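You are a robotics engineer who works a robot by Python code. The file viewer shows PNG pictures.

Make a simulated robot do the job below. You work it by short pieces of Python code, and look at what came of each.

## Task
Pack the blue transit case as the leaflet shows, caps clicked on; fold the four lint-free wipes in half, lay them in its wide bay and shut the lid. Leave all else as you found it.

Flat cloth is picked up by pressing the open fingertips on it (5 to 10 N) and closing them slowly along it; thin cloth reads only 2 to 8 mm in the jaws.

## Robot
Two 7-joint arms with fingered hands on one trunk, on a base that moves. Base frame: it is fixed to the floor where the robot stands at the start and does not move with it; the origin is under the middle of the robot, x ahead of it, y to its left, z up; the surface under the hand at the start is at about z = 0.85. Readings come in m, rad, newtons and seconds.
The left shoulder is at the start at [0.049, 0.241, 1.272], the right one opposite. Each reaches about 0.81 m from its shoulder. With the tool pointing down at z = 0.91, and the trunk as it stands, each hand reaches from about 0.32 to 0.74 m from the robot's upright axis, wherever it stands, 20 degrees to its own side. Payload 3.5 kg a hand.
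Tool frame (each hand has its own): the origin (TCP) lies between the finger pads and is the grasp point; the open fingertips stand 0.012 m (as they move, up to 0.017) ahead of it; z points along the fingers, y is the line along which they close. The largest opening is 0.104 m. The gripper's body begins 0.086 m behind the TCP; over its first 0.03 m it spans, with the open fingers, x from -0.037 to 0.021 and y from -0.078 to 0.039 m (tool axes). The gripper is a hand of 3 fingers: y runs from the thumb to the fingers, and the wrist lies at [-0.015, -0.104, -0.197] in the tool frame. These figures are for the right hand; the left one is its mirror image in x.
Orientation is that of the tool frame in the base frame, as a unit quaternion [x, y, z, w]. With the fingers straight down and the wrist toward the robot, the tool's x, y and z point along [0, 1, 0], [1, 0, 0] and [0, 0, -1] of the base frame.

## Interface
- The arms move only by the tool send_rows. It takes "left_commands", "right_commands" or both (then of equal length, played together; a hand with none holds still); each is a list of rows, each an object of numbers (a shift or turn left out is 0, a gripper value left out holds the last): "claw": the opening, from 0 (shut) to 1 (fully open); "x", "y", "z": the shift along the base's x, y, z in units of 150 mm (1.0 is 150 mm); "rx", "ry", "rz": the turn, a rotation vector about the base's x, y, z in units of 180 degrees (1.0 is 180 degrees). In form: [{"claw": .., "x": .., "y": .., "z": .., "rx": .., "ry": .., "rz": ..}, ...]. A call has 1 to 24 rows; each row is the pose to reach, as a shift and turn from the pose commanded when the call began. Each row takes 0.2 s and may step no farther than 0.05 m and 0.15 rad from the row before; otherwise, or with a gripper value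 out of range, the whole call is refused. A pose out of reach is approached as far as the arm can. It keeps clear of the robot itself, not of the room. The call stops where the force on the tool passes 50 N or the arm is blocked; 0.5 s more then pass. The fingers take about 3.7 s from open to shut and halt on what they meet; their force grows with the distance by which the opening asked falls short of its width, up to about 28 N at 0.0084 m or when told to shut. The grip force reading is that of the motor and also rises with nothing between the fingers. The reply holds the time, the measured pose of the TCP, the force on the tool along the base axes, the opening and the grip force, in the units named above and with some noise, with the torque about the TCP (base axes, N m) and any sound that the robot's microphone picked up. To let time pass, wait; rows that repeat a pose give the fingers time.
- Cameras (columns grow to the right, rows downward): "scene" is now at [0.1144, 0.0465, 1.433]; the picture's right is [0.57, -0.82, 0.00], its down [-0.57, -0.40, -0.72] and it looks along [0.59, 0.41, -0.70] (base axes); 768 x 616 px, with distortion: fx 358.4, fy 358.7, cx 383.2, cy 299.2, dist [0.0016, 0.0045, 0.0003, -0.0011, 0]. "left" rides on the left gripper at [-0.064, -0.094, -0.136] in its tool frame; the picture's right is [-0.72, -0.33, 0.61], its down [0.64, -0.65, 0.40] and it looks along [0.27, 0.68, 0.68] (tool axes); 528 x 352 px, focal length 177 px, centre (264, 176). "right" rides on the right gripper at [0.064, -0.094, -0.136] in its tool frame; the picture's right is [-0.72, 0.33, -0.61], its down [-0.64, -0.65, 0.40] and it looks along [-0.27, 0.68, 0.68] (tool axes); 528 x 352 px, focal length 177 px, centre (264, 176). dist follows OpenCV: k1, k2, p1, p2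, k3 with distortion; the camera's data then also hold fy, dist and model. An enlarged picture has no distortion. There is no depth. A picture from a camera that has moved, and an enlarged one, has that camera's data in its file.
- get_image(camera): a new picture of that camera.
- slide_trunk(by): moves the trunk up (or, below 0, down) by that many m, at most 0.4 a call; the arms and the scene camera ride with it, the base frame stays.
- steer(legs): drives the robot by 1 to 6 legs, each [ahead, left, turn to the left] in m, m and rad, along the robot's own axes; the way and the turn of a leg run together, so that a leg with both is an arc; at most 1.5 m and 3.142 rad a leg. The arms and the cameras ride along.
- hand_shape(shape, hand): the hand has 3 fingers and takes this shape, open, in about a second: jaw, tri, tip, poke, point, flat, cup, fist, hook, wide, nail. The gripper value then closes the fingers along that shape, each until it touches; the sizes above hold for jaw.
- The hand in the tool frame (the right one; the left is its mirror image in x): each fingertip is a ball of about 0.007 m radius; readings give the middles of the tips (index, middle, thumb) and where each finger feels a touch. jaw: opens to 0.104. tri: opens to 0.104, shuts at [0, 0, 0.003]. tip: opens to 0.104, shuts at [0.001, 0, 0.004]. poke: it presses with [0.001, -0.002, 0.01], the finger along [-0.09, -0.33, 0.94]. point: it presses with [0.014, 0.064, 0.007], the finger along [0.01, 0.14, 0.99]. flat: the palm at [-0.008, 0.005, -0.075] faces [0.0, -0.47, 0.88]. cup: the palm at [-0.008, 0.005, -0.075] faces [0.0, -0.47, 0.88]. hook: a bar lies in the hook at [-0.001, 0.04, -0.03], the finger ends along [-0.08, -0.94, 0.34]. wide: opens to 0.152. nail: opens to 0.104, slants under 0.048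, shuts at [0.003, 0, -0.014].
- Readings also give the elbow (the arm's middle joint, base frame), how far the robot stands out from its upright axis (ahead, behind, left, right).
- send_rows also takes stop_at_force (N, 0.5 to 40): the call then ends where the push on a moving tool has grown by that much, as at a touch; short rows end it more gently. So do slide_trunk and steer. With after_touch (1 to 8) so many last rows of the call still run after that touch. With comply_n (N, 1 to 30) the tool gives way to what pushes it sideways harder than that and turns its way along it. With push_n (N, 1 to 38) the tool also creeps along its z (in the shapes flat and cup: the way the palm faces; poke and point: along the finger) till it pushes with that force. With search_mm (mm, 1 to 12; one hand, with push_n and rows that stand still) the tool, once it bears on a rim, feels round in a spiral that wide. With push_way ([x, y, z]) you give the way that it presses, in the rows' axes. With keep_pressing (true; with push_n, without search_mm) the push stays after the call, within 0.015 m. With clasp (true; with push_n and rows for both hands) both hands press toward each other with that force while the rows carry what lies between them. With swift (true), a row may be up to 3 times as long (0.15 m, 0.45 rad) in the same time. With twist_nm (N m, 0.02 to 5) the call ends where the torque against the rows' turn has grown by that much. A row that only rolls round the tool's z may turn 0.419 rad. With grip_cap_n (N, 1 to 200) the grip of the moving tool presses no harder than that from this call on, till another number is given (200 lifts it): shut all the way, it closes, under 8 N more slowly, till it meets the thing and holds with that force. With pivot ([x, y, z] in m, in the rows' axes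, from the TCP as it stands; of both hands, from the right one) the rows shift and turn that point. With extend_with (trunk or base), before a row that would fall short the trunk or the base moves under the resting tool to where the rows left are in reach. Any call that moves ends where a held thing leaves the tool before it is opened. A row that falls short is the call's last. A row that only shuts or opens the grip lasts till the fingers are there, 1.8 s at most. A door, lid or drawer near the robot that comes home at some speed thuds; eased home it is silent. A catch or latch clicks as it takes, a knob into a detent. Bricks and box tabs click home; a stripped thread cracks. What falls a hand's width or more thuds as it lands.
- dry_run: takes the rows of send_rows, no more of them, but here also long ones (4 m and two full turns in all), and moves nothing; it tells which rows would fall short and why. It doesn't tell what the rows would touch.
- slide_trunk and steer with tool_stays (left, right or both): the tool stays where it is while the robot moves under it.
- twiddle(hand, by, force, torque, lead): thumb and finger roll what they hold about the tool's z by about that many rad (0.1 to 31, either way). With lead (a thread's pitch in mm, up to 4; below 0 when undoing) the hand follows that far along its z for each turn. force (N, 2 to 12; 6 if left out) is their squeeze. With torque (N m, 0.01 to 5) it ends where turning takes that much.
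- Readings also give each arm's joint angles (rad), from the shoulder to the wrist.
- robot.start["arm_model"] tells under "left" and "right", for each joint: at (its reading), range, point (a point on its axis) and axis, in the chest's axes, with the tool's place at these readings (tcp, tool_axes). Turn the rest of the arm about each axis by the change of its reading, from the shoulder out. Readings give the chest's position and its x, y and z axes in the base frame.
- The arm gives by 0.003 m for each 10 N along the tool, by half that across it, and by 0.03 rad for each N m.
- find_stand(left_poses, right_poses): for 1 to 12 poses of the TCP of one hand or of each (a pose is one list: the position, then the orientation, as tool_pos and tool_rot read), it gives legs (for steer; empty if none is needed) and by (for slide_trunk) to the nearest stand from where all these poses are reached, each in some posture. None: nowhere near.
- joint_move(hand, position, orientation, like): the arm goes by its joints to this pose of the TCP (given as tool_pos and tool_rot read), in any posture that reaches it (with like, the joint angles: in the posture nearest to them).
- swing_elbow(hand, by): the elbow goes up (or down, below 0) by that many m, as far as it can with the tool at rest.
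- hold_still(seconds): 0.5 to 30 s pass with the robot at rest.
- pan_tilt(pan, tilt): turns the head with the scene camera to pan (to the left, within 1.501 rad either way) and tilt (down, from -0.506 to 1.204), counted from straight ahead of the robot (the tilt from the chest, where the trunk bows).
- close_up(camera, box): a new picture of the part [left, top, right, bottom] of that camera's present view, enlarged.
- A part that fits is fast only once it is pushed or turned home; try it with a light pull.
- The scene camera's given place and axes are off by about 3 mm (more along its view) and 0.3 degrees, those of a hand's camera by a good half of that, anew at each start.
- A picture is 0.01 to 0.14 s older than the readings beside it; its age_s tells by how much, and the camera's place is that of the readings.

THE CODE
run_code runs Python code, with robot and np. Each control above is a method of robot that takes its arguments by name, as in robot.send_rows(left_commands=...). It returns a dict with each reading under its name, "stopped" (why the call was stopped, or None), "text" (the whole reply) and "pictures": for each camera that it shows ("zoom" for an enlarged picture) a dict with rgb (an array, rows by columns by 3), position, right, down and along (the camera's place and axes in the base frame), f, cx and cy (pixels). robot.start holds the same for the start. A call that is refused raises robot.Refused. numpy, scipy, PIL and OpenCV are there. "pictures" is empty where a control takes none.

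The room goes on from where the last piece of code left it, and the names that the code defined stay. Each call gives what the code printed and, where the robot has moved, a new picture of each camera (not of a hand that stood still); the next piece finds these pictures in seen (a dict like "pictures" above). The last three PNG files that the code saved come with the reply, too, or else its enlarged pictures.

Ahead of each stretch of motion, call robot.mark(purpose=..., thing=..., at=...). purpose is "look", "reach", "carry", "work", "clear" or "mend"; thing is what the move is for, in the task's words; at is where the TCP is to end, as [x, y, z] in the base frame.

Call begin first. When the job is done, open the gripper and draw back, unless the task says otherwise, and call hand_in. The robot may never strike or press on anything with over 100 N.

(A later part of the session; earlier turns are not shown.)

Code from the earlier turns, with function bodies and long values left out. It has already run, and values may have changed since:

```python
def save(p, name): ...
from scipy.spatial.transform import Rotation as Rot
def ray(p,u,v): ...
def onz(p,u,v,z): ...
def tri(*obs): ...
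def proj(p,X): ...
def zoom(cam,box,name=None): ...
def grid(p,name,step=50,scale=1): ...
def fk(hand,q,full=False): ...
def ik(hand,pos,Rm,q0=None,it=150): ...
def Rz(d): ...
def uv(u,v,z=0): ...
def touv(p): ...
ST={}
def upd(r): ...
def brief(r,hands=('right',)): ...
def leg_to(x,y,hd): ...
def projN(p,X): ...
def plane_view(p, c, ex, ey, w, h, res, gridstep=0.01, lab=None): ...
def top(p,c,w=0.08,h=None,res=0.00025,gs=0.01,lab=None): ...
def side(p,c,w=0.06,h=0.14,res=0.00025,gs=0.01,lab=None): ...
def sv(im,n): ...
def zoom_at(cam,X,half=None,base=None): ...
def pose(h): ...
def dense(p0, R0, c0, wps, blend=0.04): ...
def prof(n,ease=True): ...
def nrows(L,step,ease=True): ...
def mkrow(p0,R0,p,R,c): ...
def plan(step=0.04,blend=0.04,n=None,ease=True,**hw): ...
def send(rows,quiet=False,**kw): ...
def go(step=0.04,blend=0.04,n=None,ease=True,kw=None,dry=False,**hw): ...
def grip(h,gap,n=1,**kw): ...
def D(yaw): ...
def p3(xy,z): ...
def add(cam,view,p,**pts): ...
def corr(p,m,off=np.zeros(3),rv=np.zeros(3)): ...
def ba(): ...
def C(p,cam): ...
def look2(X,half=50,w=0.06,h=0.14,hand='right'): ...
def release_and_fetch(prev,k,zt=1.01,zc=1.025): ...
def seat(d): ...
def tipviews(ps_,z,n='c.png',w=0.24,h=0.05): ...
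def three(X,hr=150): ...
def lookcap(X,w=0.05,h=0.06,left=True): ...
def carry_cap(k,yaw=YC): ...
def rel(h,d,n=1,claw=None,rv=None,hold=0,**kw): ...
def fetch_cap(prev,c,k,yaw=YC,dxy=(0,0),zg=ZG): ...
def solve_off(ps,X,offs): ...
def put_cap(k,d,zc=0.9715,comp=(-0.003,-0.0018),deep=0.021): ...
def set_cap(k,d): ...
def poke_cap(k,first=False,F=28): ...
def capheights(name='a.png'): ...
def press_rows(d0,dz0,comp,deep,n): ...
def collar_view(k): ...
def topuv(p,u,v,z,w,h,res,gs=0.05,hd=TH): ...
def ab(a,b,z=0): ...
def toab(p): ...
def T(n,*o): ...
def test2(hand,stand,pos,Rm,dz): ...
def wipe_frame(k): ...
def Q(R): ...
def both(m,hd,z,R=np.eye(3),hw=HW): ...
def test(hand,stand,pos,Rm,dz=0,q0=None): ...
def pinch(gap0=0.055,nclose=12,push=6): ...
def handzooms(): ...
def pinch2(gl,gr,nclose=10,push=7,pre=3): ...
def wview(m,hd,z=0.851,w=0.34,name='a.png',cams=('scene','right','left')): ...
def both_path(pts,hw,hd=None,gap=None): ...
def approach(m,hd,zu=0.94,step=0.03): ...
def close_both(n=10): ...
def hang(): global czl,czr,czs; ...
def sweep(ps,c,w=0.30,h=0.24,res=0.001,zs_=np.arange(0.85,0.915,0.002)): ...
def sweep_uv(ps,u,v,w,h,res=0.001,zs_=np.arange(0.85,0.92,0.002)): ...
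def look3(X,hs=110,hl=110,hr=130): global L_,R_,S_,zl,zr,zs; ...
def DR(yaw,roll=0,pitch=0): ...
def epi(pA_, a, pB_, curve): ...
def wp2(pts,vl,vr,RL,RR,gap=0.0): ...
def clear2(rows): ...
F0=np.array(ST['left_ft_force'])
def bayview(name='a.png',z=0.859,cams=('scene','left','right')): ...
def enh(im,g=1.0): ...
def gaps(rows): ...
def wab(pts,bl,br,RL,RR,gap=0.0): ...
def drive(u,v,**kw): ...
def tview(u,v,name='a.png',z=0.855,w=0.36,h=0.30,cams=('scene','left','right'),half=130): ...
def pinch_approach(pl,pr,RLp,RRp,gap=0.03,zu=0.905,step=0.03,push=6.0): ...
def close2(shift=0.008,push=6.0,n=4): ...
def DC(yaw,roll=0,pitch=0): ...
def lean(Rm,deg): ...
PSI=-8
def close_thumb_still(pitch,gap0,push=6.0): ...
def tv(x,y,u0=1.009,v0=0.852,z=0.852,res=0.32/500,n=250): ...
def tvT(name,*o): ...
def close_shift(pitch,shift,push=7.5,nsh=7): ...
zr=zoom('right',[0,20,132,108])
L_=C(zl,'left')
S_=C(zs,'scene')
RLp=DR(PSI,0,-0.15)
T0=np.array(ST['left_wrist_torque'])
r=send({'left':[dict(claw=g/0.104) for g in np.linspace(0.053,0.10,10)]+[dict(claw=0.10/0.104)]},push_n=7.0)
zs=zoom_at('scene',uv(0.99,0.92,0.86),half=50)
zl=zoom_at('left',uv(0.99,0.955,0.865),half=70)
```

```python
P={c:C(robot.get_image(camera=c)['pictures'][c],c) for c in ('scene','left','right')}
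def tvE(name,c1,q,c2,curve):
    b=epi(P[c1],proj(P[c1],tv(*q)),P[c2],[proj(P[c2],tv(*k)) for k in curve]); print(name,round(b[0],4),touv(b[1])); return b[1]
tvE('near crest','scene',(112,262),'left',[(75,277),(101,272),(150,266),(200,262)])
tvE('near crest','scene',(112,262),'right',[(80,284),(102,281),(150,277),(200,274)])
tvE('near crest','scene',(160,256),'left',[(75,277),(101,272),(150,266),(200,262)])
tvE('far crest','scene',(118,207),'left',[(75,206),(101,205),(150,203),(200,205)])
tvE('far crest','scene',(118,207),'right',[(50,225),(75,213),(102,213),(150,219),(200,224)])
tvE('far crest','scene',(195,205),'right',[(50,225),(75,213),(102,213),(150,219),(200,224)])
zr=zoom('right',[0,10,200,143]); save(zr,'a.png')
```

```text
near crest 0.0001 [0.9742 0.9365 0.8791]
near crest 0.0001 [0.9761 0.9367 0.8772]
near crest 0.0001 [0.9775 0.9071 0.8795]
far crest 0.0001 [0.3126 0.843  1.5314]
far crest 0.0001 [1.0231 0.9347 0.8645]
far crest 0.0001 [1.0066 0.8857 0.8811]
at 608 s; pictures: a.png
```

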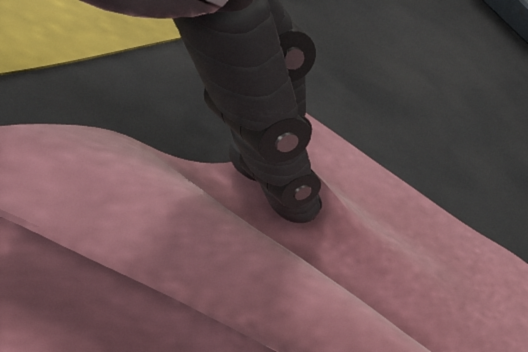

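```python
def leanu(Rm,deg): return Rot.from_rotvec(-np.radians(deg)*uv(0,1,0)).as_matrix()@Rm
RLe=leanu(DR(-70),14)
W=dict(left=[(uv(0.988,0.947,0.885),DR(PSI),0.098),(uv(0.99,0.96,0.915),leanu(DR(-30),6),0.07),(uv(0.992,0.965,0.92),RLe,0.034)])
rows=plan(step=0.02,blend=0.015,**W); c=clear2(rows); print(len(rows['left']),min(c))
t=robot.dry_run(left_commands=rows['left'])['text']; print(t)
if t.startswith('every'):
    robot.mark(purpose='reach',thing='pink wipe, middle of its left edge',at=list(map(float,uv(0.997,0.96,0.872))))
    r=send(rows)
    zs=zoom_at('scene',uv(0.99,0.94,0.86),half=50); save(zs,'a.png')
    zl=zoom_at('left',uv(0.99,0.965,0.865),half=90); save(zl,'b.png')
    zr=zoom('right',[0,10,200,143]); save(zr,'c.png')
    S_,L_,R_=C(zs,'scene'),C(zl,'left'),C(zr,'right')
```

```text
21 0.066
every row is in reach
left fingertips at the last pose, as now bent (base frame): [[1.205, 0.624, 0.915], [1.222, 0.622, 0.92], [1.2, 0.738, 0.911]]
t=613.0 stop=None | left pos [1.2048 0.6803 0.9164] F [-0.2  0.  -0.3] T [-0.02 -0.02  0.03] gap 0.0342 gf 0.0
at 613 s; pictures: scene, left, a.png, b.png, c.png
```

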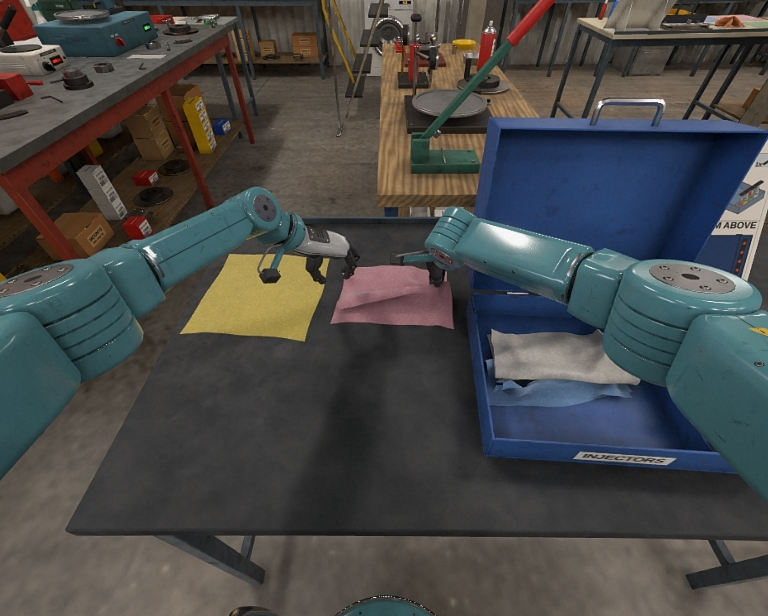

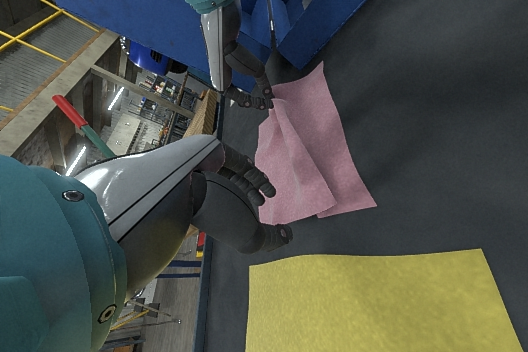

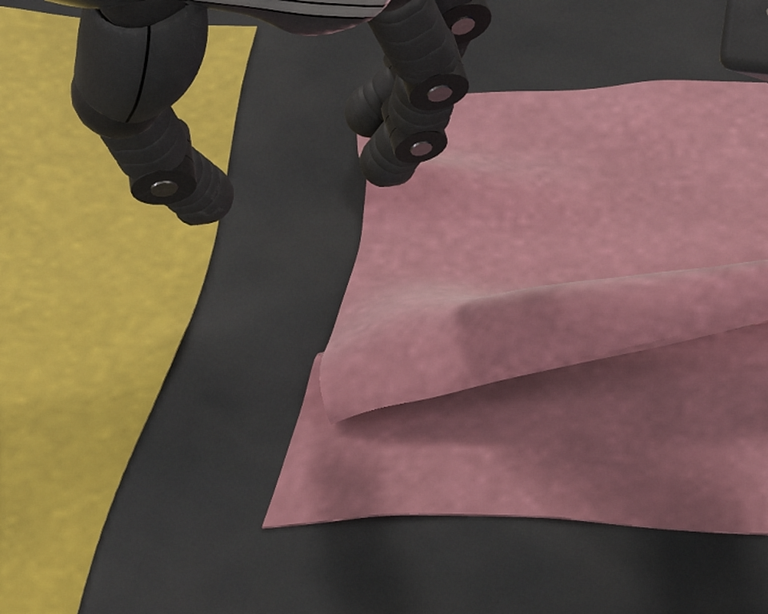

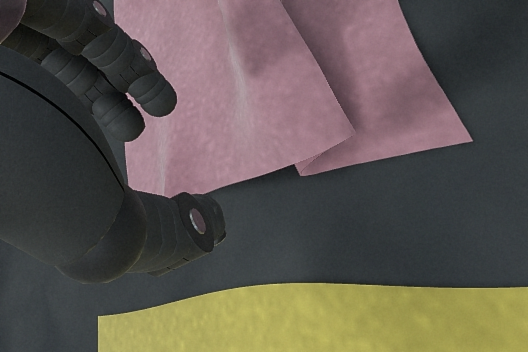

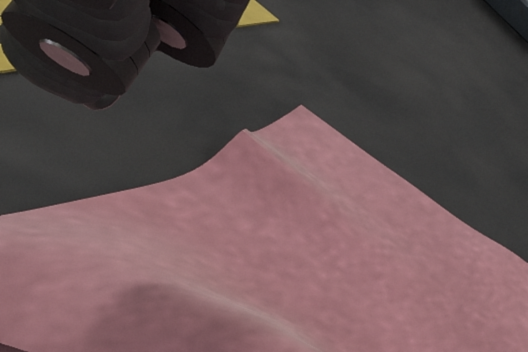

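```python
N_=T('near',(S_,262,527),(L_,473,141))
I_=T('inner',(S_,316,354),(L_,301,176))
F_=T('front',(S_,338,421),(L_,356,132))
cur=[(338,421),(325,405),(320,375),(326,345),(340,310),(352,275),(360,245),(364,210),(366,185),(360,150),(357,135)]
E=[F_]
for q in [(335,143),(315,154),(296,164),(270,173),(240,182),(207,193)]:
    b=epi(L_,q,S_,cur); print(q,round(b[0],4),touv(b[1]),b[2]); E.append(b[1])
for q in [(5,214),(80,200),(160,183),(200,168),(225,147),(246,129)]:
    b=epi(R_,q,S_,cur); print('R',q,round(b[0],4),touv(b[1]),b[2])
print('far',touv(onz(R_,301,105,0.852)))
s=np.linalg.norm(I_-N_)+np.linalg.norm(F_-I_); print('s front',s)
for a,b in zip(E[:-1],E[1:]): s+=np.linalg.norm(b-a); print(round(s,4),touv(b))
```

```text
near [1.1393 0.7061 0.8488] ab [0.8587 1.0292 0.8488] uv [0.9212 0.9737 0.8488] [0.0006, 0.0006]
inner [1.1986 0.6816 0.8487] ab [0.9226 1.0247 0.8487] uv [0.9847 0.9652 0.8487] [0.0005, 0.0005]
front [1.1697 0.6807 0.8502] ab [0.8955 1.0147 0.8502] uv [0.957  0.9569 0.8502] [0.0012, 0.0012]
(335, 143) 0.0 [0.9631 0.9603 0.854 ] [324. 399.]
(315, 154) 0.0001 [0.9716 0.9619 0.8553] [320.3 373.5]
(296, 164) 0.0001 [0.9823 0.9619 0.8531] [324.8 351. ]
(270, 173) 0.0 [0.9975 0.9602 0.8504] [336.5  318.75]
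(240, 182) 0.0 [1.0162 0.958  0.848 ] [350.8 278.5]
(207, 193) 0.0001 [1.0377 0.9567 0.8472] [361.8  229.25]
R (5, 214) 0.0001 [0.9886 0.961  0.8532] [330.2 334.5]
R (80, 200) 0.0 [1.0039 0.9584 0.8524] [344.2  297.75]
R (160, 183) 0.0001 [1.0252 0.9565 0.8498] [358.  252.5]
R (200, 168) 0.0001 [1.0389 0.9561 0.8502] [363.   218.75]
R (225, 147) 0.0001 [1.0485 0.9557 0.8551] [366. 185.]
R (246, 129) 0.0 [1.0603 0.9581 0.8561] [360.9  155.25]
far [1.0922 0.9623 0.852 ]
s front 0.09304524241047515
0.101 [0.9631 0.9603 0.854 ]
0.1097 [0.9716 0.9619 0.8553]
0.1207 [0.9823 0.9619 0.8531]
0.1362 [0.9975 0.9602 0.8504]
0.1552 [1.0162 0.958  0.848 ]
0.1768 [1.0377 0.9567 0.8472]
at 613 s; pictures: none, as the robot has not moved
```

```python
RLp=DR(PSI,0,0.4)
tg=uv(0.978,0.946,0.8655)
robot.mark(purpose='mend',thing='pink wipe (spread the left pleat)',at=list(map(float,tg)))
W=dict(left=[(uv(0.979,0.948,0.892),RLp,0.054),(tg,RLp,0.054)])
rows=plan(step=0.015,blend=0.008,**W); c=clear2(rows); print(len(rows['left']),min(c))
r=send(rows)
T0=np.array(ST['left_wrist_torque']); F0=np.array(ST['left_ft_force'])
def bal(h='left'):
    t=((np.array(ST[h+'_wrist_torque'])-T0)@pose(h)[1])[0]; f=ST[h+'_ft_force'][2]-F0[2]; g=ST[h+'_finger_gap']; yf=g/2+0.007; yt=g/2+0.012
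    print(h,'pos',touv(pose(h)[0]),'F %.1f Tx %.3f thumb share %.2f'%(f,t,(t+yf*f)/((yf+yt)*f)),'pitch %.2f'%np.degrees(np.arcsin(pose(h)[1][2,1])),ST[h+'_fingertips'])
r=send({'left':[dict(claw=0.054/0.104)]*4},push_n=8.0); bal()
```

```text
28 0.069
Traceback (most recent call last):
  File "code249", line 6, in <module>
    r=send(rows)
  File "code11", line 41, in send
    r=upd(robot.send_rows(**{h+'_commands':v for h,v in rows.items()},**kw))
          ~~~~~~~~~~~~~~~^^^^^^^^^^^^^^^^^^^^^^^^^^^^^^^^^^^^^^^^^^^^^^^^^^
Refused: the rows must be a list of 1 to 24 entries
at 613 s; pictures: none, as the robot has not moved
```

```python
rows=plan(step=0.035,blend=0.008,**W); c=clear2(rows); print(len(rows['left']),min(c))
r=send(rows)
T0=np.array(ST['left_wrist_torque']); F0=np.array(ST['left_ft_force'])
def bal(h='left',T0_=None,F0_=None):
    T0_=T0 if T0_ is None else T0_; F0_=F0 if F0_ is None else F0_
    t=((np.array(ST[h+'_wrist_torque'])-T0_)@pose(h)[1])[0]; f=ST[h+'_ft_force'][2]-F0_[2]; g=ST[h+'_finger_gap']; yf=g/2+0.007; yt=g/2+0.012
    print(h,'pos',touv(pose(h)[0]),'F %.1f Tx %.3f thumb share %.2f'%(f,t,(t+yf*f)/((yf+yt)*f)),'pitch %.2f'%np.degrees(np.arcsin(pose(h)[1][2,1])),ST[h+'_fingertips'])
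r=send({'left':[dict(claw=0.054/0.104)]*4},push_n=8.0); bal()
zl=zoom_at('left',uv(0.98,0.955,0.86),half=70); save(zl,'c.png')
```

```text
13 0.069
t=616.0 stop=None | left pos [1.1875 0.6659 0.8656] F [-0.1 -0.3  0.3] T [0.08 0.   0.07] gap 0.0533 gf 0.1
t=617.2 stop=None | left pos [1.1876 0.6653 0.8623] F [0.8 0.5 8.4] T [0.23 0.19 0.05] gap 0.0536 gf 0.0
left pos [0.9783 0.9466 0.8623] F 8.1 Tx 0.233 thumb share 0.86 pitch 0.35 [[-0.006, 0.0349, 0.0034], [0.0109, 0.0345, 0.0039], [0.001, -0.0352, 0.0032]]
at 617 s; pictures: scene, left, c.png
```

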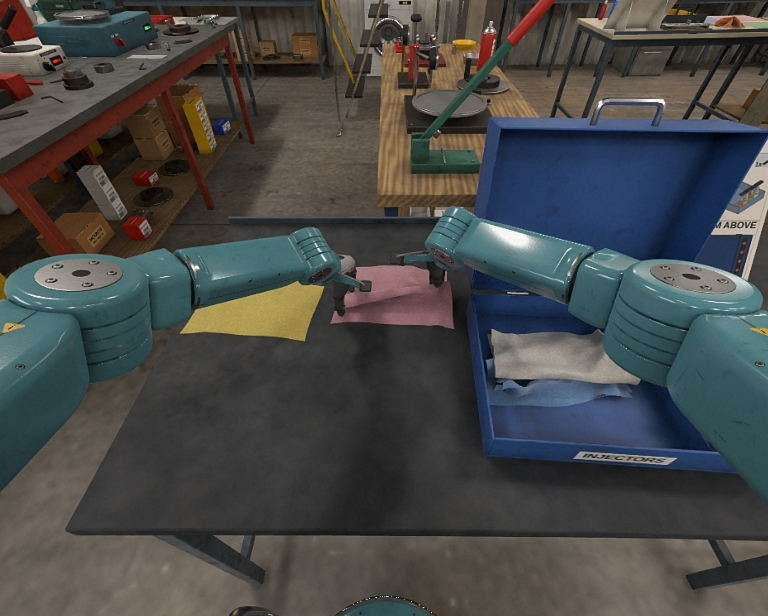

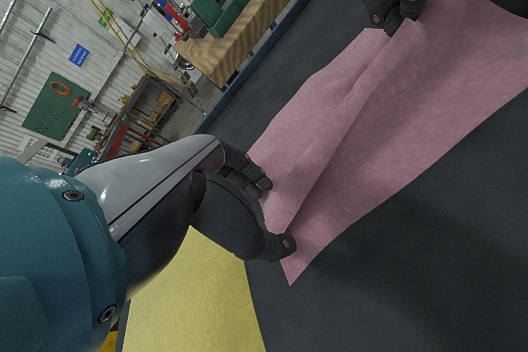

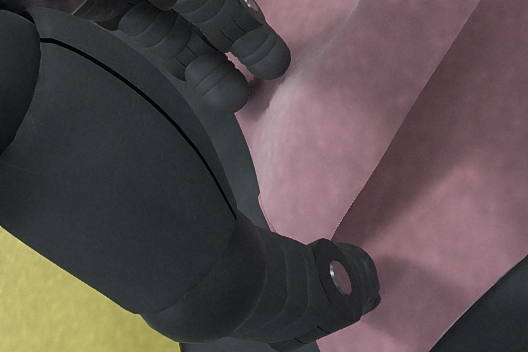

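```python
r=send({'left':[dict(claw=g/0.104) for g in np.linspace(0.059,0.104,10)]+[dict(claw=1.0)]},push_n=8.0); bal()
tview(1.009,0.852,'a.png',z=0.852,w=0.32,h=0.32,half=110)
zs=zoom_at('scene',uv(0.99,0.92,0.86),half=50); save(zs,'b.png')
zl=zoom_at('left',uv(0.99,0.955,0.865),half=90); save(zl,'c.png')
```

```text
t=622.1 stop=None | left pos [1.1875 0.6642 0.8609] F [-3.7  0.7  6.1] T [ 0.06 -0.13  0.08] gap 0.1001 gf 0.0
left pos [0.9784 0.9455 0.8609] F 5.8 Tx -0.128 thumb share 0.29 pitch 1.08 [[-0.006, 0.059, 0.0038], [0.0112, 0.0614, 0.0034], [-0.0004, -0.06, 0.0017]]
at 623 s; pictures: scene, left, a.png, b.png, c.png
```

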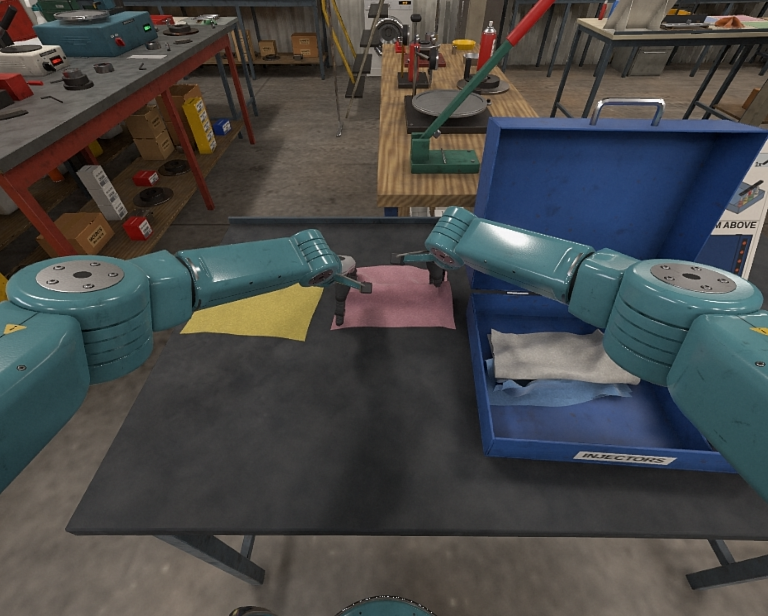

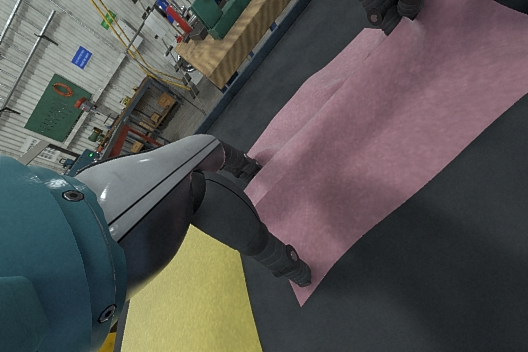

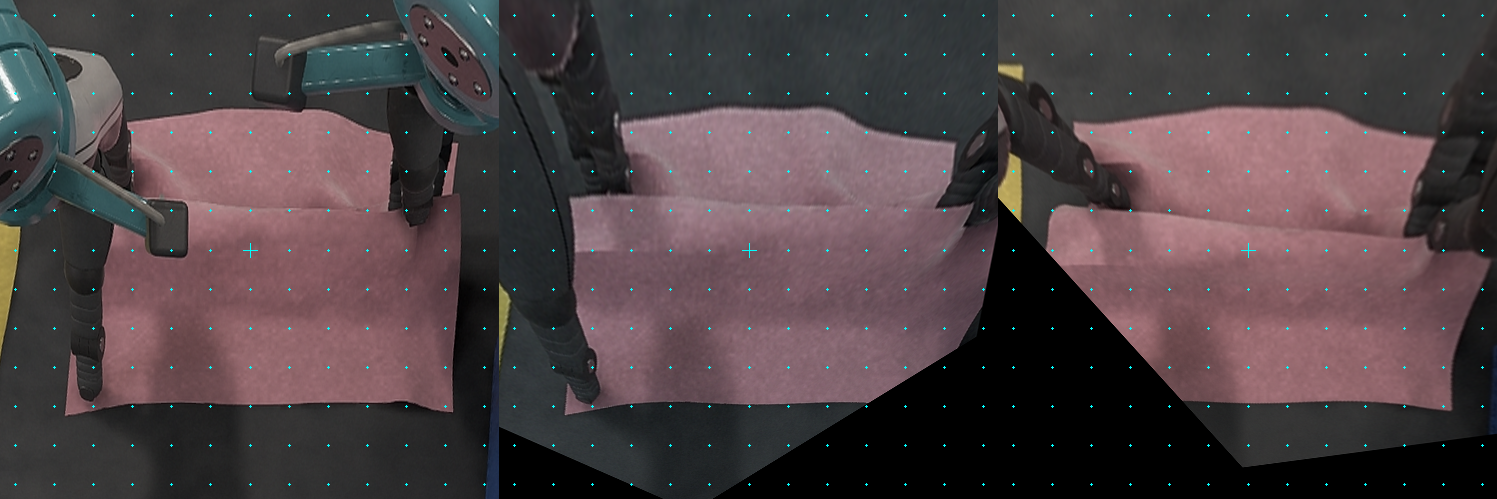

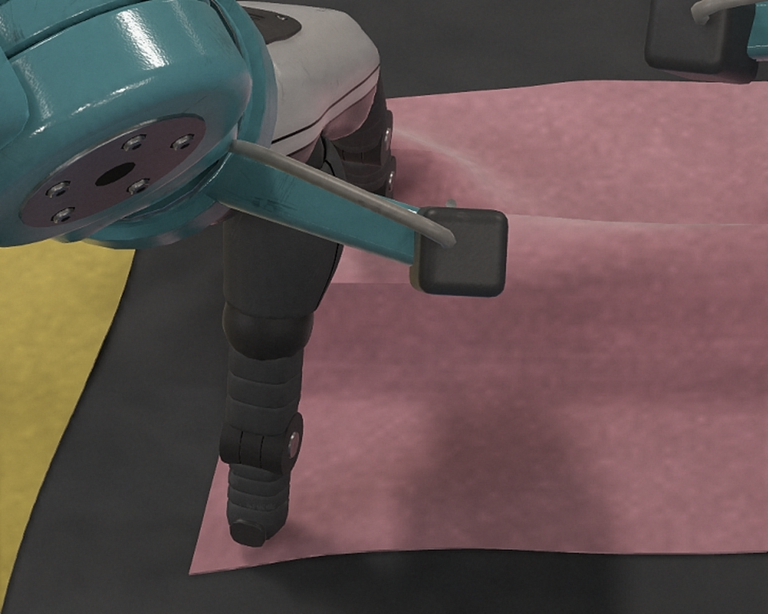

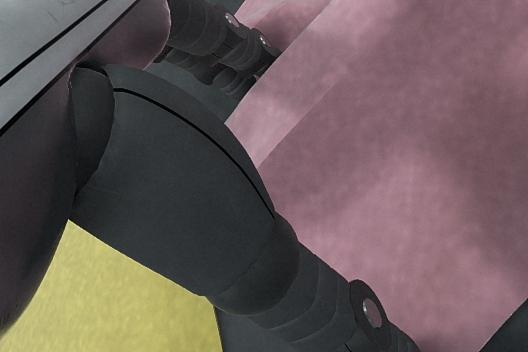

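```python
RLp=DR(PSI,0,0.1)
tg=uv(1.015,0.943,0.8655)
robot.mark(purpose='reach',thing='pink wipe (midline, left)',at=list(map(float,tg)))
p0=touv(pose('left')[0]); R0=pose('left')[1]; P0=pose('left')[0]
seq=[(0.978,0.870,0.102),(0.979,0.882,0.100)]+[(0.979+0.036*k/11,min(0.896,0.882+0.005*k),0.100-0.064*k/11) for k in range(1,12)]+[(1.015,0.888,0.036),(1.015,0.878,0.036),(1.015,0.870,0.036),(1.015,0.8655,0.036)]
rv=Rot.from_matrix(RLp@R0.T).as_rotvec()/np.pi
rows={'left':[dict(claw=g/0.104,**dict(zip('xyz',map(float,(uv(u,0.9455-0.0025*min(1,i/10),z)-P0)/0.15))),**dict(zip(('rx','ry','rz'),map(float,rv*min(1,(i+1)/5))))) for i,(u,z,g) in enumerate(seq)]}
print(len(rows['left']),min(clear2(rows)))
r=send(rows)
T0=np.array(ST['left_wrist_torque']); F0=np.array(ST['left_ft_force'])
r=send({'left':[dict(claw=0.036/0.104)]*4},push_n=8.0); bal()
tview(1.009,0.852,'a.png',z=0.852,w=0.32,h=0.32,half=110)
zl=zoom_at('left',uv(1.01,0.95,0.86),half=70); save(zl,'b.png')
zr=zoom('right',[0,10,200,143]); save(zr,'c.png')
```

```text
17 0.057
t=626.5 stop=None | left pos [1.2209 0.6534 0.8707] F [-0.2 -0.5  0.5] T [0.12 0.   0.07] gap 0.0356 gf 0.0
t=627.3 stop=None | left pos [1.2203 0.655  0.8672] F [-0.1 -0.4  1.5] T [0.13 0.06 0.06] gap 0.0356 gf 0.0
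left pos [1.0125 0.945  0.8672] F 1.0 Tx 0.059 thumb share 1.54 pitch -0.32 [[-0.0059, 0.0252, 0.0042], [0.0112, 0.0255, 0.0032], [0.0001, -0.0261, 0.0026]]
at 627 s; pictures: scene, left, a.png, b.png, c.png
```

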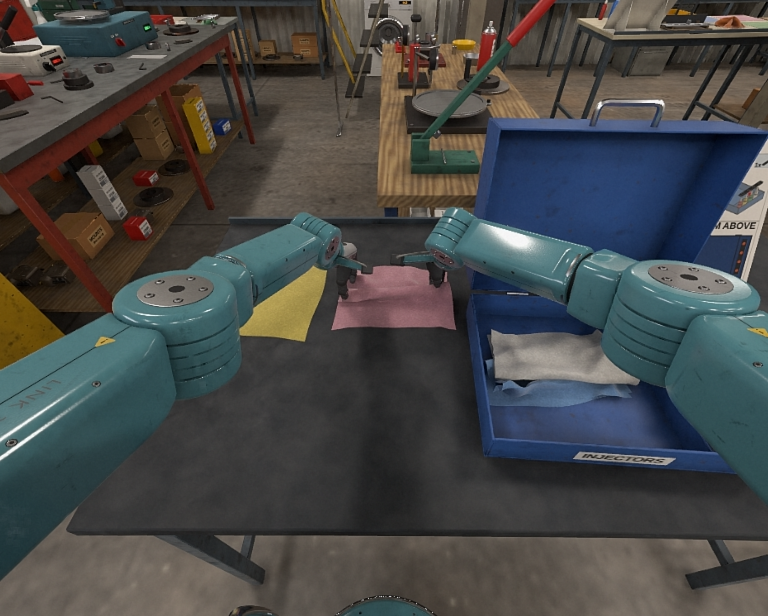

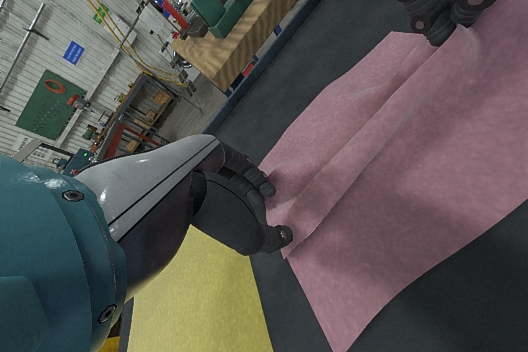

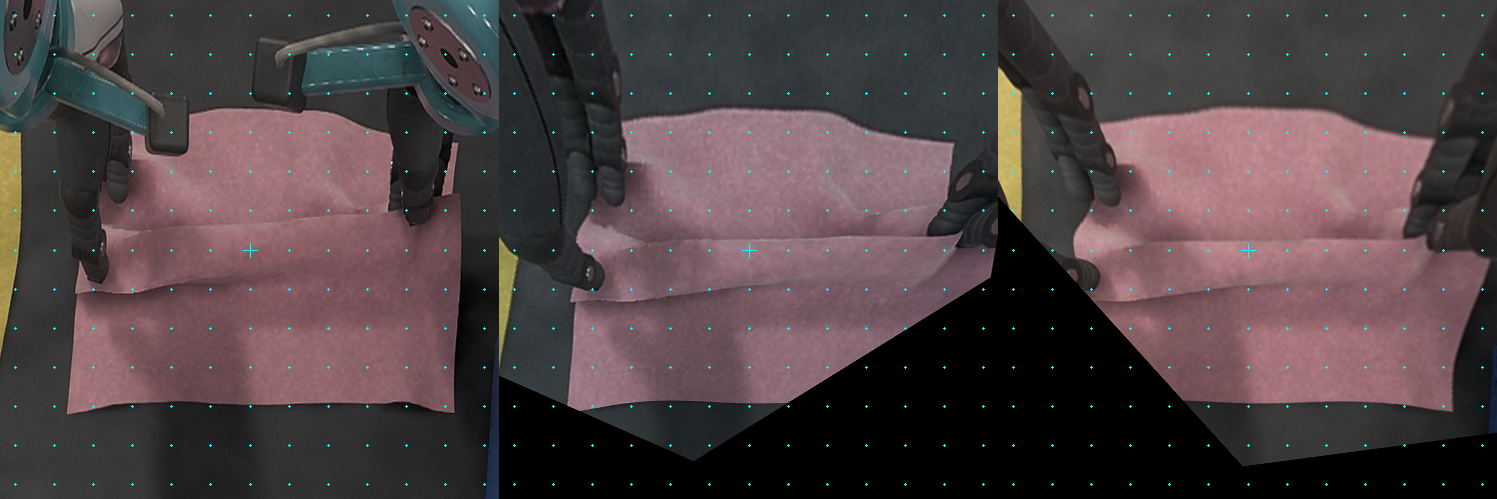

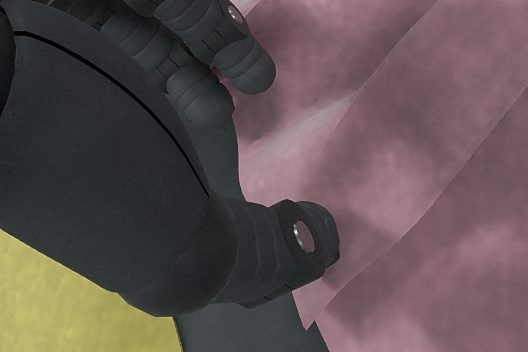

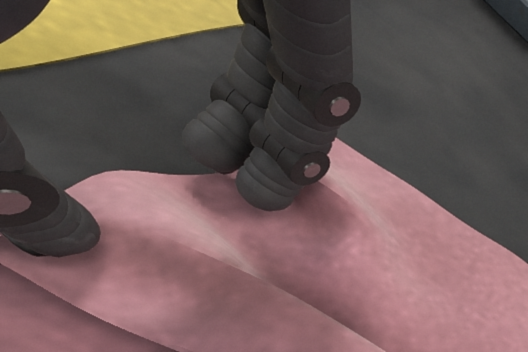

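```python
r=go(left=[(uv(1.0135,0.943,0.8652),DR(PSI,0,0.1),0.036)],right=[(uv(0.99,0.762,0.889),DR(4),0)],step=0.02)
T0=np.array(ST['left_wrist_torque'])-0; F0=np.array([0,0,0.3])
print(T0)
T0=np.array([0.10,0.0,0.07])
r=send({'left':[dict(claw=0.036/0.104)]*4},push_n=8.0); bal()
zl=zoom_at('left',uv(1.01,0.95,0.86),half=70); save(zl,'b.png')
zr=zoom_at('right',uv(1.02,0.94,0.86),half=70); save(zr,'c.png')
```

```text
t=629.7 stop=None | left pos [1.2193 0.6526 0.8648] F [0.  0.  0.2] T [0.04 0.02 0.02] gap 0.0360 gf 0.0 | right pos [1.1521 0.4841 0.8885] F [0.1 0.1 0.3] T [-0.03  0.03 -0.01] gap 0.0065 gf 28.0
[0.04 0.02 0.02]
t=630.6 stop=None | left pos [1.2187 0.6529 0.863 ] F [ 0.  -0.9  3.4] T [0.19 0.   0.1 ] gap 0.0360 gf 0.1
left pos [1.0115 0.9426 0.863 ] F 3.1 Tx 0.035 thumb share 0.66 pitch -0.13 [[-0.0059, 0.0252, 0.0042], [0.0112, 0.0255, 0.0032], [0.0001, -0.0261, 0.0026]]
at 631 s; pictures: scene, right, left, b.png, c.png
```

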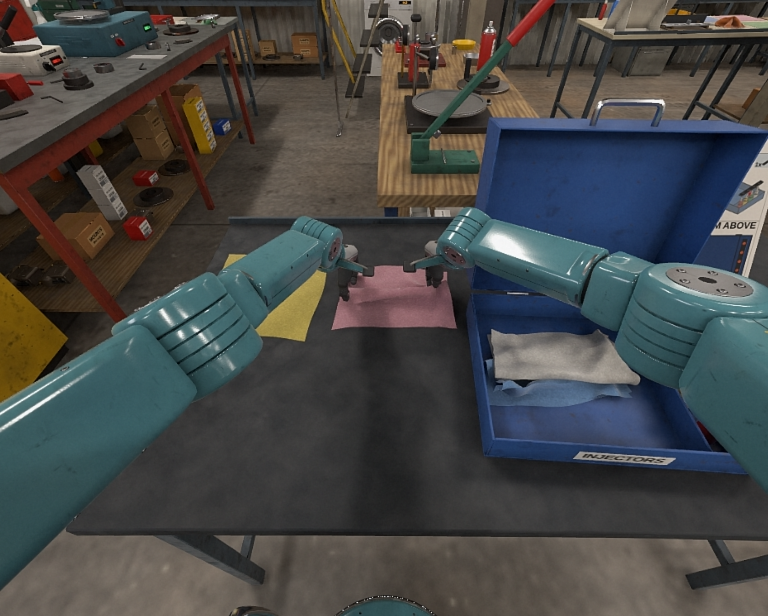

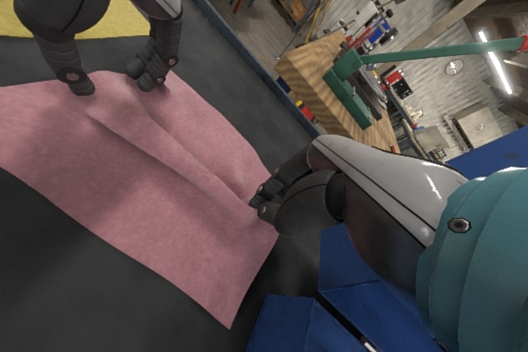

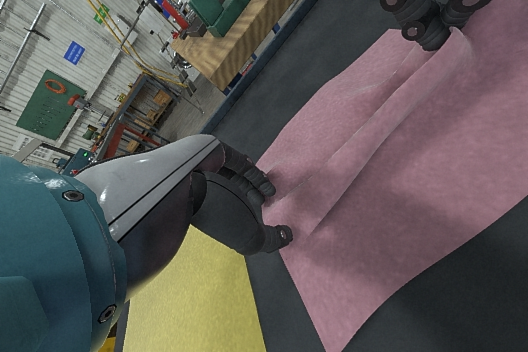

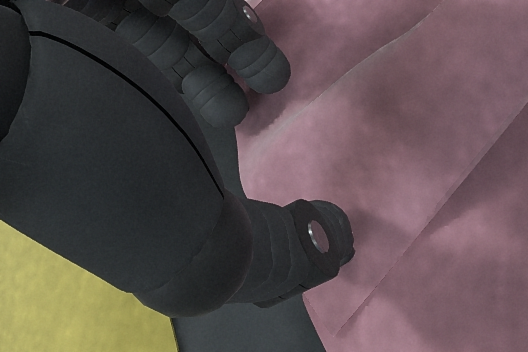

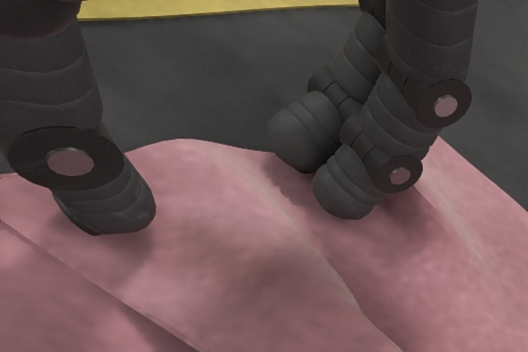

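```python
def rowuv(du,g,dv=0,pitch=0,h='left'):
    d=uv(du,dv,0)/0.15; rv=pose(h)[1][:,0]*(-pitch)/180
    return dict(claw=g/0.104,x=float(d[0]),y=float(d[1]),rx=float(rv[0]),ry=float(rv[1]),rz=float(rv[2]))
robot.mark(purpose='work',thing='pink wipe (pinch its midline)',at=list(map(float,uv(1.002,0.943,0.8625))))
r=send({'left':[rowuv(-0.004,0.036)]+[rowuv(-0.006,0.036)]*4},push_n=8.0); bal(); print([l for l in r['text'].split('\n') if 'short' in l or 'reach' in l])
if ST['left_ft_force'][2]>5.5:
    r=send({'left':[rowuv(-0.001*k,0.036-0.005*k) for k in (1,2,3)]+[rowuv(-0.003,0.021)]},push_n=8.0); bal()
zl=zoom_at('left',uv(1.01,0.95,0.86),half=70); save(zl,'b.png')
zr=zoom_at('right',uv(1.01,0.94,0.86),half=70); save(zr,'c.png')
tview(1.009,0.852,'a.png',z=0.852,w=0.32,h=0.32,half=110)
```

```text
t=632.1 stop=None | left pos [1.2138 0.6532 0.8629] F [ 2.4 -1.3  7.2] T [0.11 0.14 0.03] gap 0.0367 gf 0.1
left pos [1.0067 0.9416 0.8629] F 6.9 Tx 0.133 thumb share 0.80 pitch -0.19 [[-0.0057, 0.0251, 0.0027], [0.0112, 0.0255, 0.0032], [0.0011, -0.0234, 0.003]]
[]
t=633.5 stop=None | left pos [1.2112 0.6549 0.8606] F [ 3.  -0.5  8.8] T [ 0.09 -0.02  0.08] gap 0.0140 gf 4.1
left pos [1.0037 0.9426 0.8606] F 8.5 Tx -0.022 thumb share 0.34 pitch 0.13 [[-0.0065, 0.0098, 0.0023], [0.0112, 0.0099, 0.0021], [-0.0012, -0.005, -0.0001]]
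at 634 s; pictures: scene, left, b.png, c.png, a.png
```

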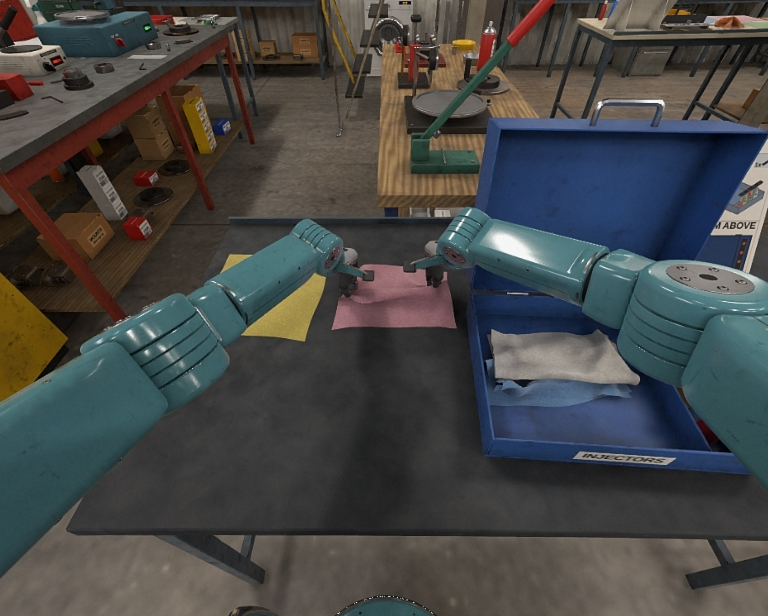

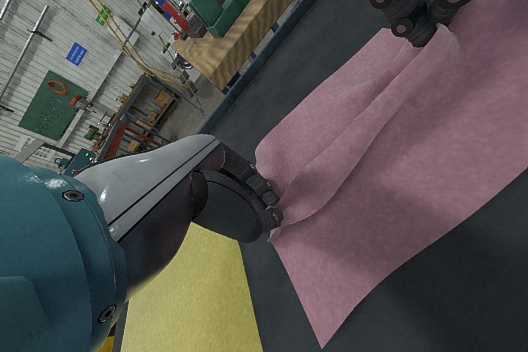

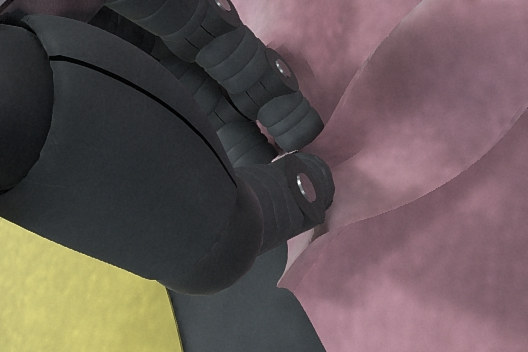

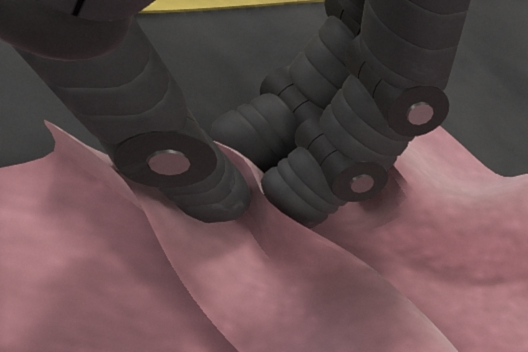

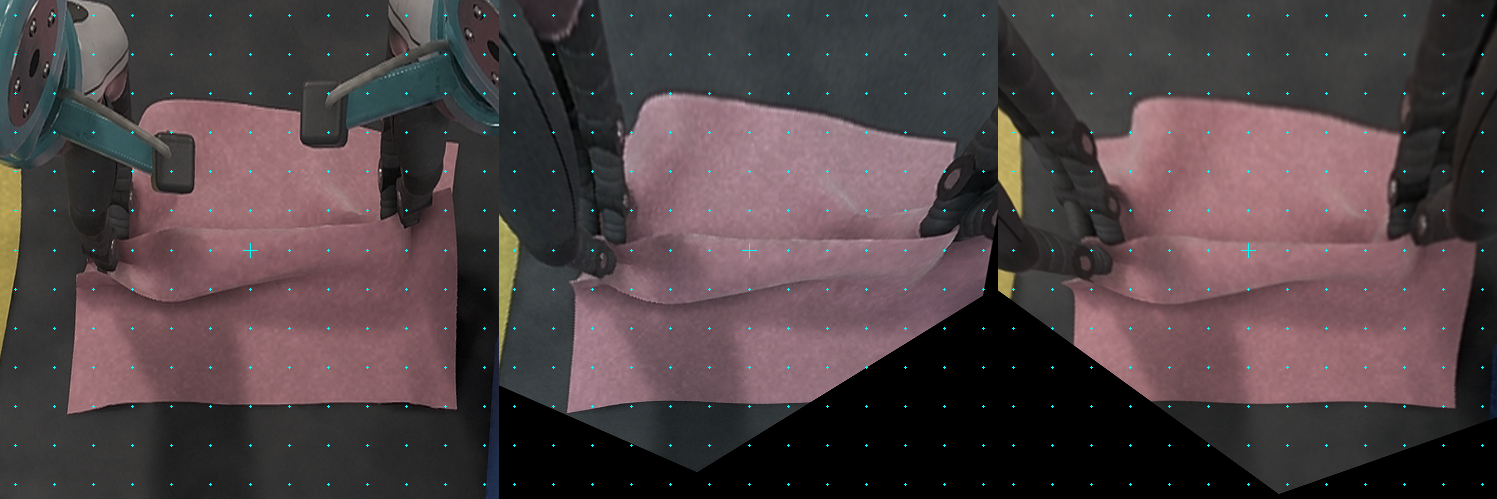

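```python
r=send({'left':[dict(claw=0.0)]*3},push_n=6.0); print(ST['left_fingertips'])
if ST['left_gripper_force']>20:
    robot.mark(purpose='carry',thing='pink wipe',at=list(map(float,uv(0.975,0.765,0.93))))
    r=go(left=[(uv(1.0,0.943,0.885),DR(PSI),0),(uv(0.985,0.945,0.93),DR(PSI),0)],right=[(uv(0.99,0.763,0.90),DR(4),0),(uv(0.985,0.765,0.93),DR(4),0)],step=0.015,blend=0.02)
    for h in ('left','right'): print(h,touv(pose(h)[0]),ST[h+'_fingertips'],r.get(h+'_touch'))
    tview(1.009,0.852,'a.png',z=0.852,w=0.32,h=0.32,half=110)
    zs=zoom_at('scene',uv(0.99,0.852,0.88),half=80); save(zs,'b.png')
```

```text
t=635.1 stop=None | left pos [1.2102 0.6538 0.8615] F [ 0.6 -0.9  8. ] T [ 0.02 -0.12  0.1 ] gap 0.0050 gf 27.7
[[-0.0032, 0.0093, 0.0031], [0.0105, 0.0048, 0.0019], [-0.0013, -0.002, -0.0002]]
t=637.1 stop=None | left pos [1.1933 0.6635 0.9263] F [ 0.3 -0.3 -0.6] T [0.04 0.01 0.01] gap 0.0011 gf 27.7 | right pos [1.148  0.4876 0.9292] F [ 0.  -0.1  0.1] T [-0.01  0.01 -0.01] gap 0.0065 gf 28.0
left [0.9842 0.9463 0.9263] [[-0.0086, 0.0082, 0.003], [0.0116, 0.0009, -0.0005], [-0.0027, -0.0012, 0.0001]] None
right [0.9854 0.7647 0.9292] [[0.0066, 0.0067, 0.0026], [-0.0112, 0.0178, 0.0029], [-0.0045, 0.0053, -0.0024]] None
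at 637 s; pictures: scene, right, left, a.png, b.png
```

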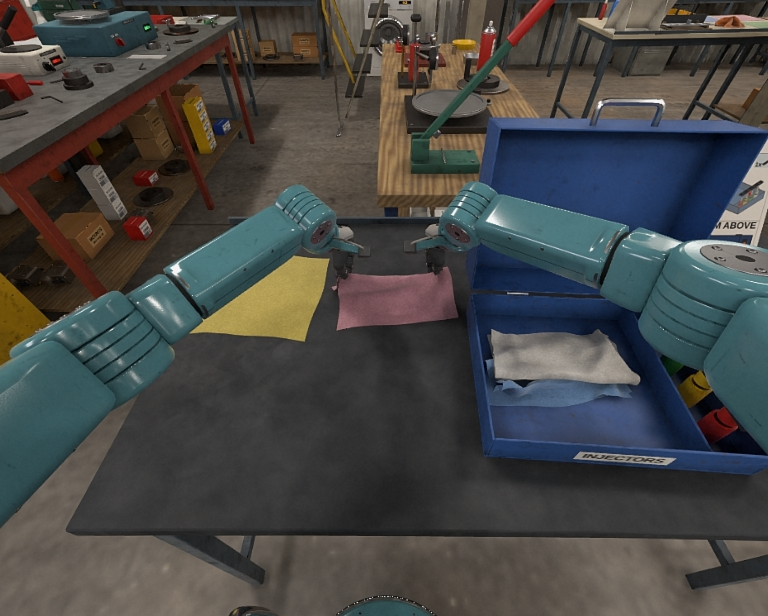

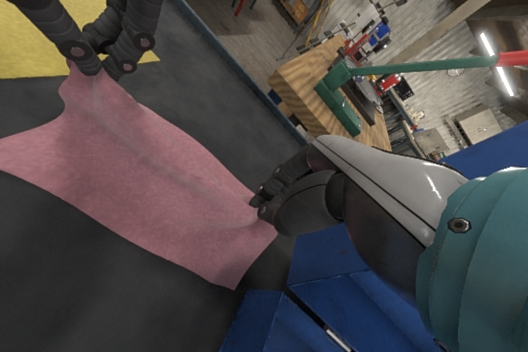

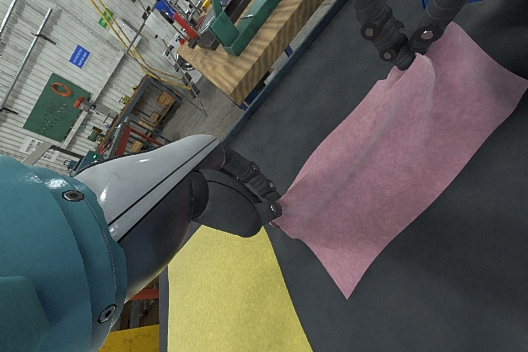

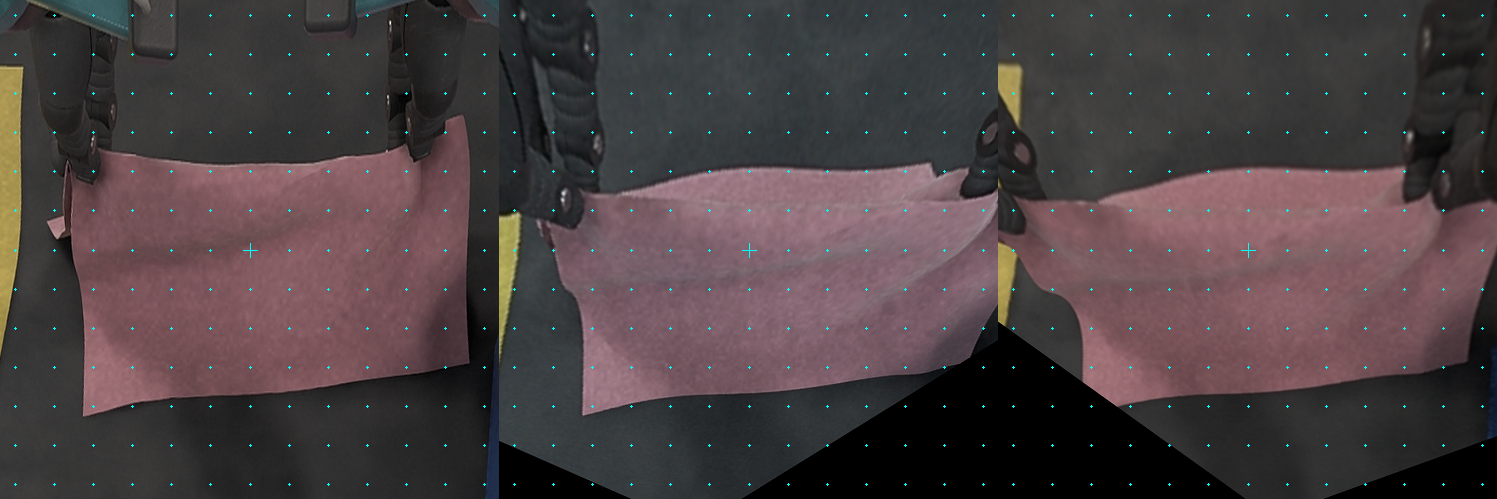

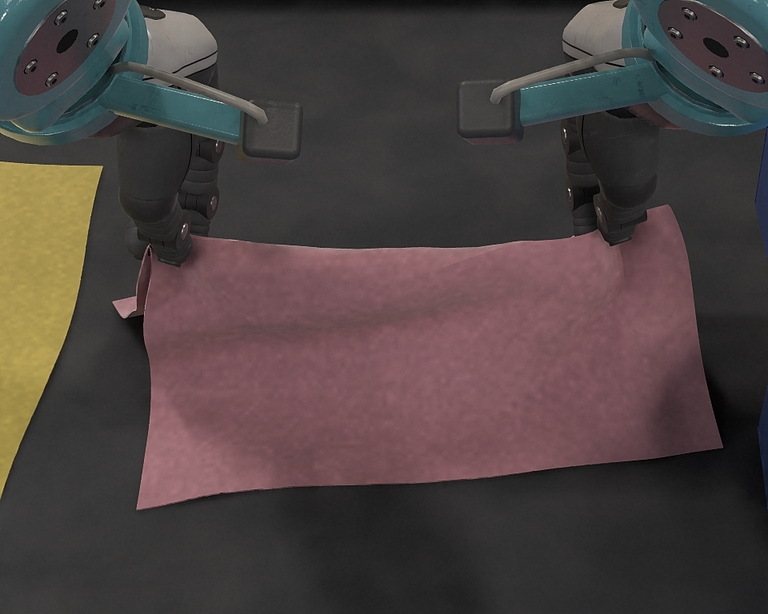

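```python
W=dict(left=[(uv(0.975,0.946,1.0),DR(-8),0),(uv(0.90,0.948,1.045),DR(-8),0),(uv(0.76,0.95,1.055),DR(-8),0)],right=[(uv(0.975,0.766,1.0),DR(4),0),(uv(0.90,0.768,1.045),DR(6),0),(uv(0.76,0.768,1.055),DR(8),0)])
rows=plan(step=0.03,blend=0.04,**W); c=clear2(rows); print(len(rows['left']),min(c))
t=robot.dry_run(left_commands=rows['left'],right_commands=rows['right'])['text']; print(t)
if t.startswith('every'):
    robot.mark(purpose='carry',thing='pink wipe',at=list(map(float,uv(0.76,0.768,1.055))))
    r=send(rows)
    look3(uv(0.76,0.86,0.99),hs=130,hl=150,hr=150)
```

```text
12 0.073
every row is in reach
left fingertips at the last pose, as now bent (base frame): [[0.982, 0.714, 1.052], [0.982, 0.735, 1.055], [0.975, 0.722, 1.055]]
right fingertips at the last pose, as now bent (base frame): [[0.939, 0.554, 1.052], [0.948, 0.536, 1.052], [0.936, 0.544, 1.057]]
t=640.0 stop=None | left pos [0.9773 0.7248 1.0541] F [ 0.  -0.6  0.2] T [0.11 0.02 0.03] gap 0.0011 gf 28.1 | right pos [0.9307 0.5482 1.0546] F [0.5 0.4 0.5] T [-0.07  0.1  -0.04] gap 0.0065 gf 27.6
at 641 s; pictures: scene, right, left, a.png, b.png, c.png
```

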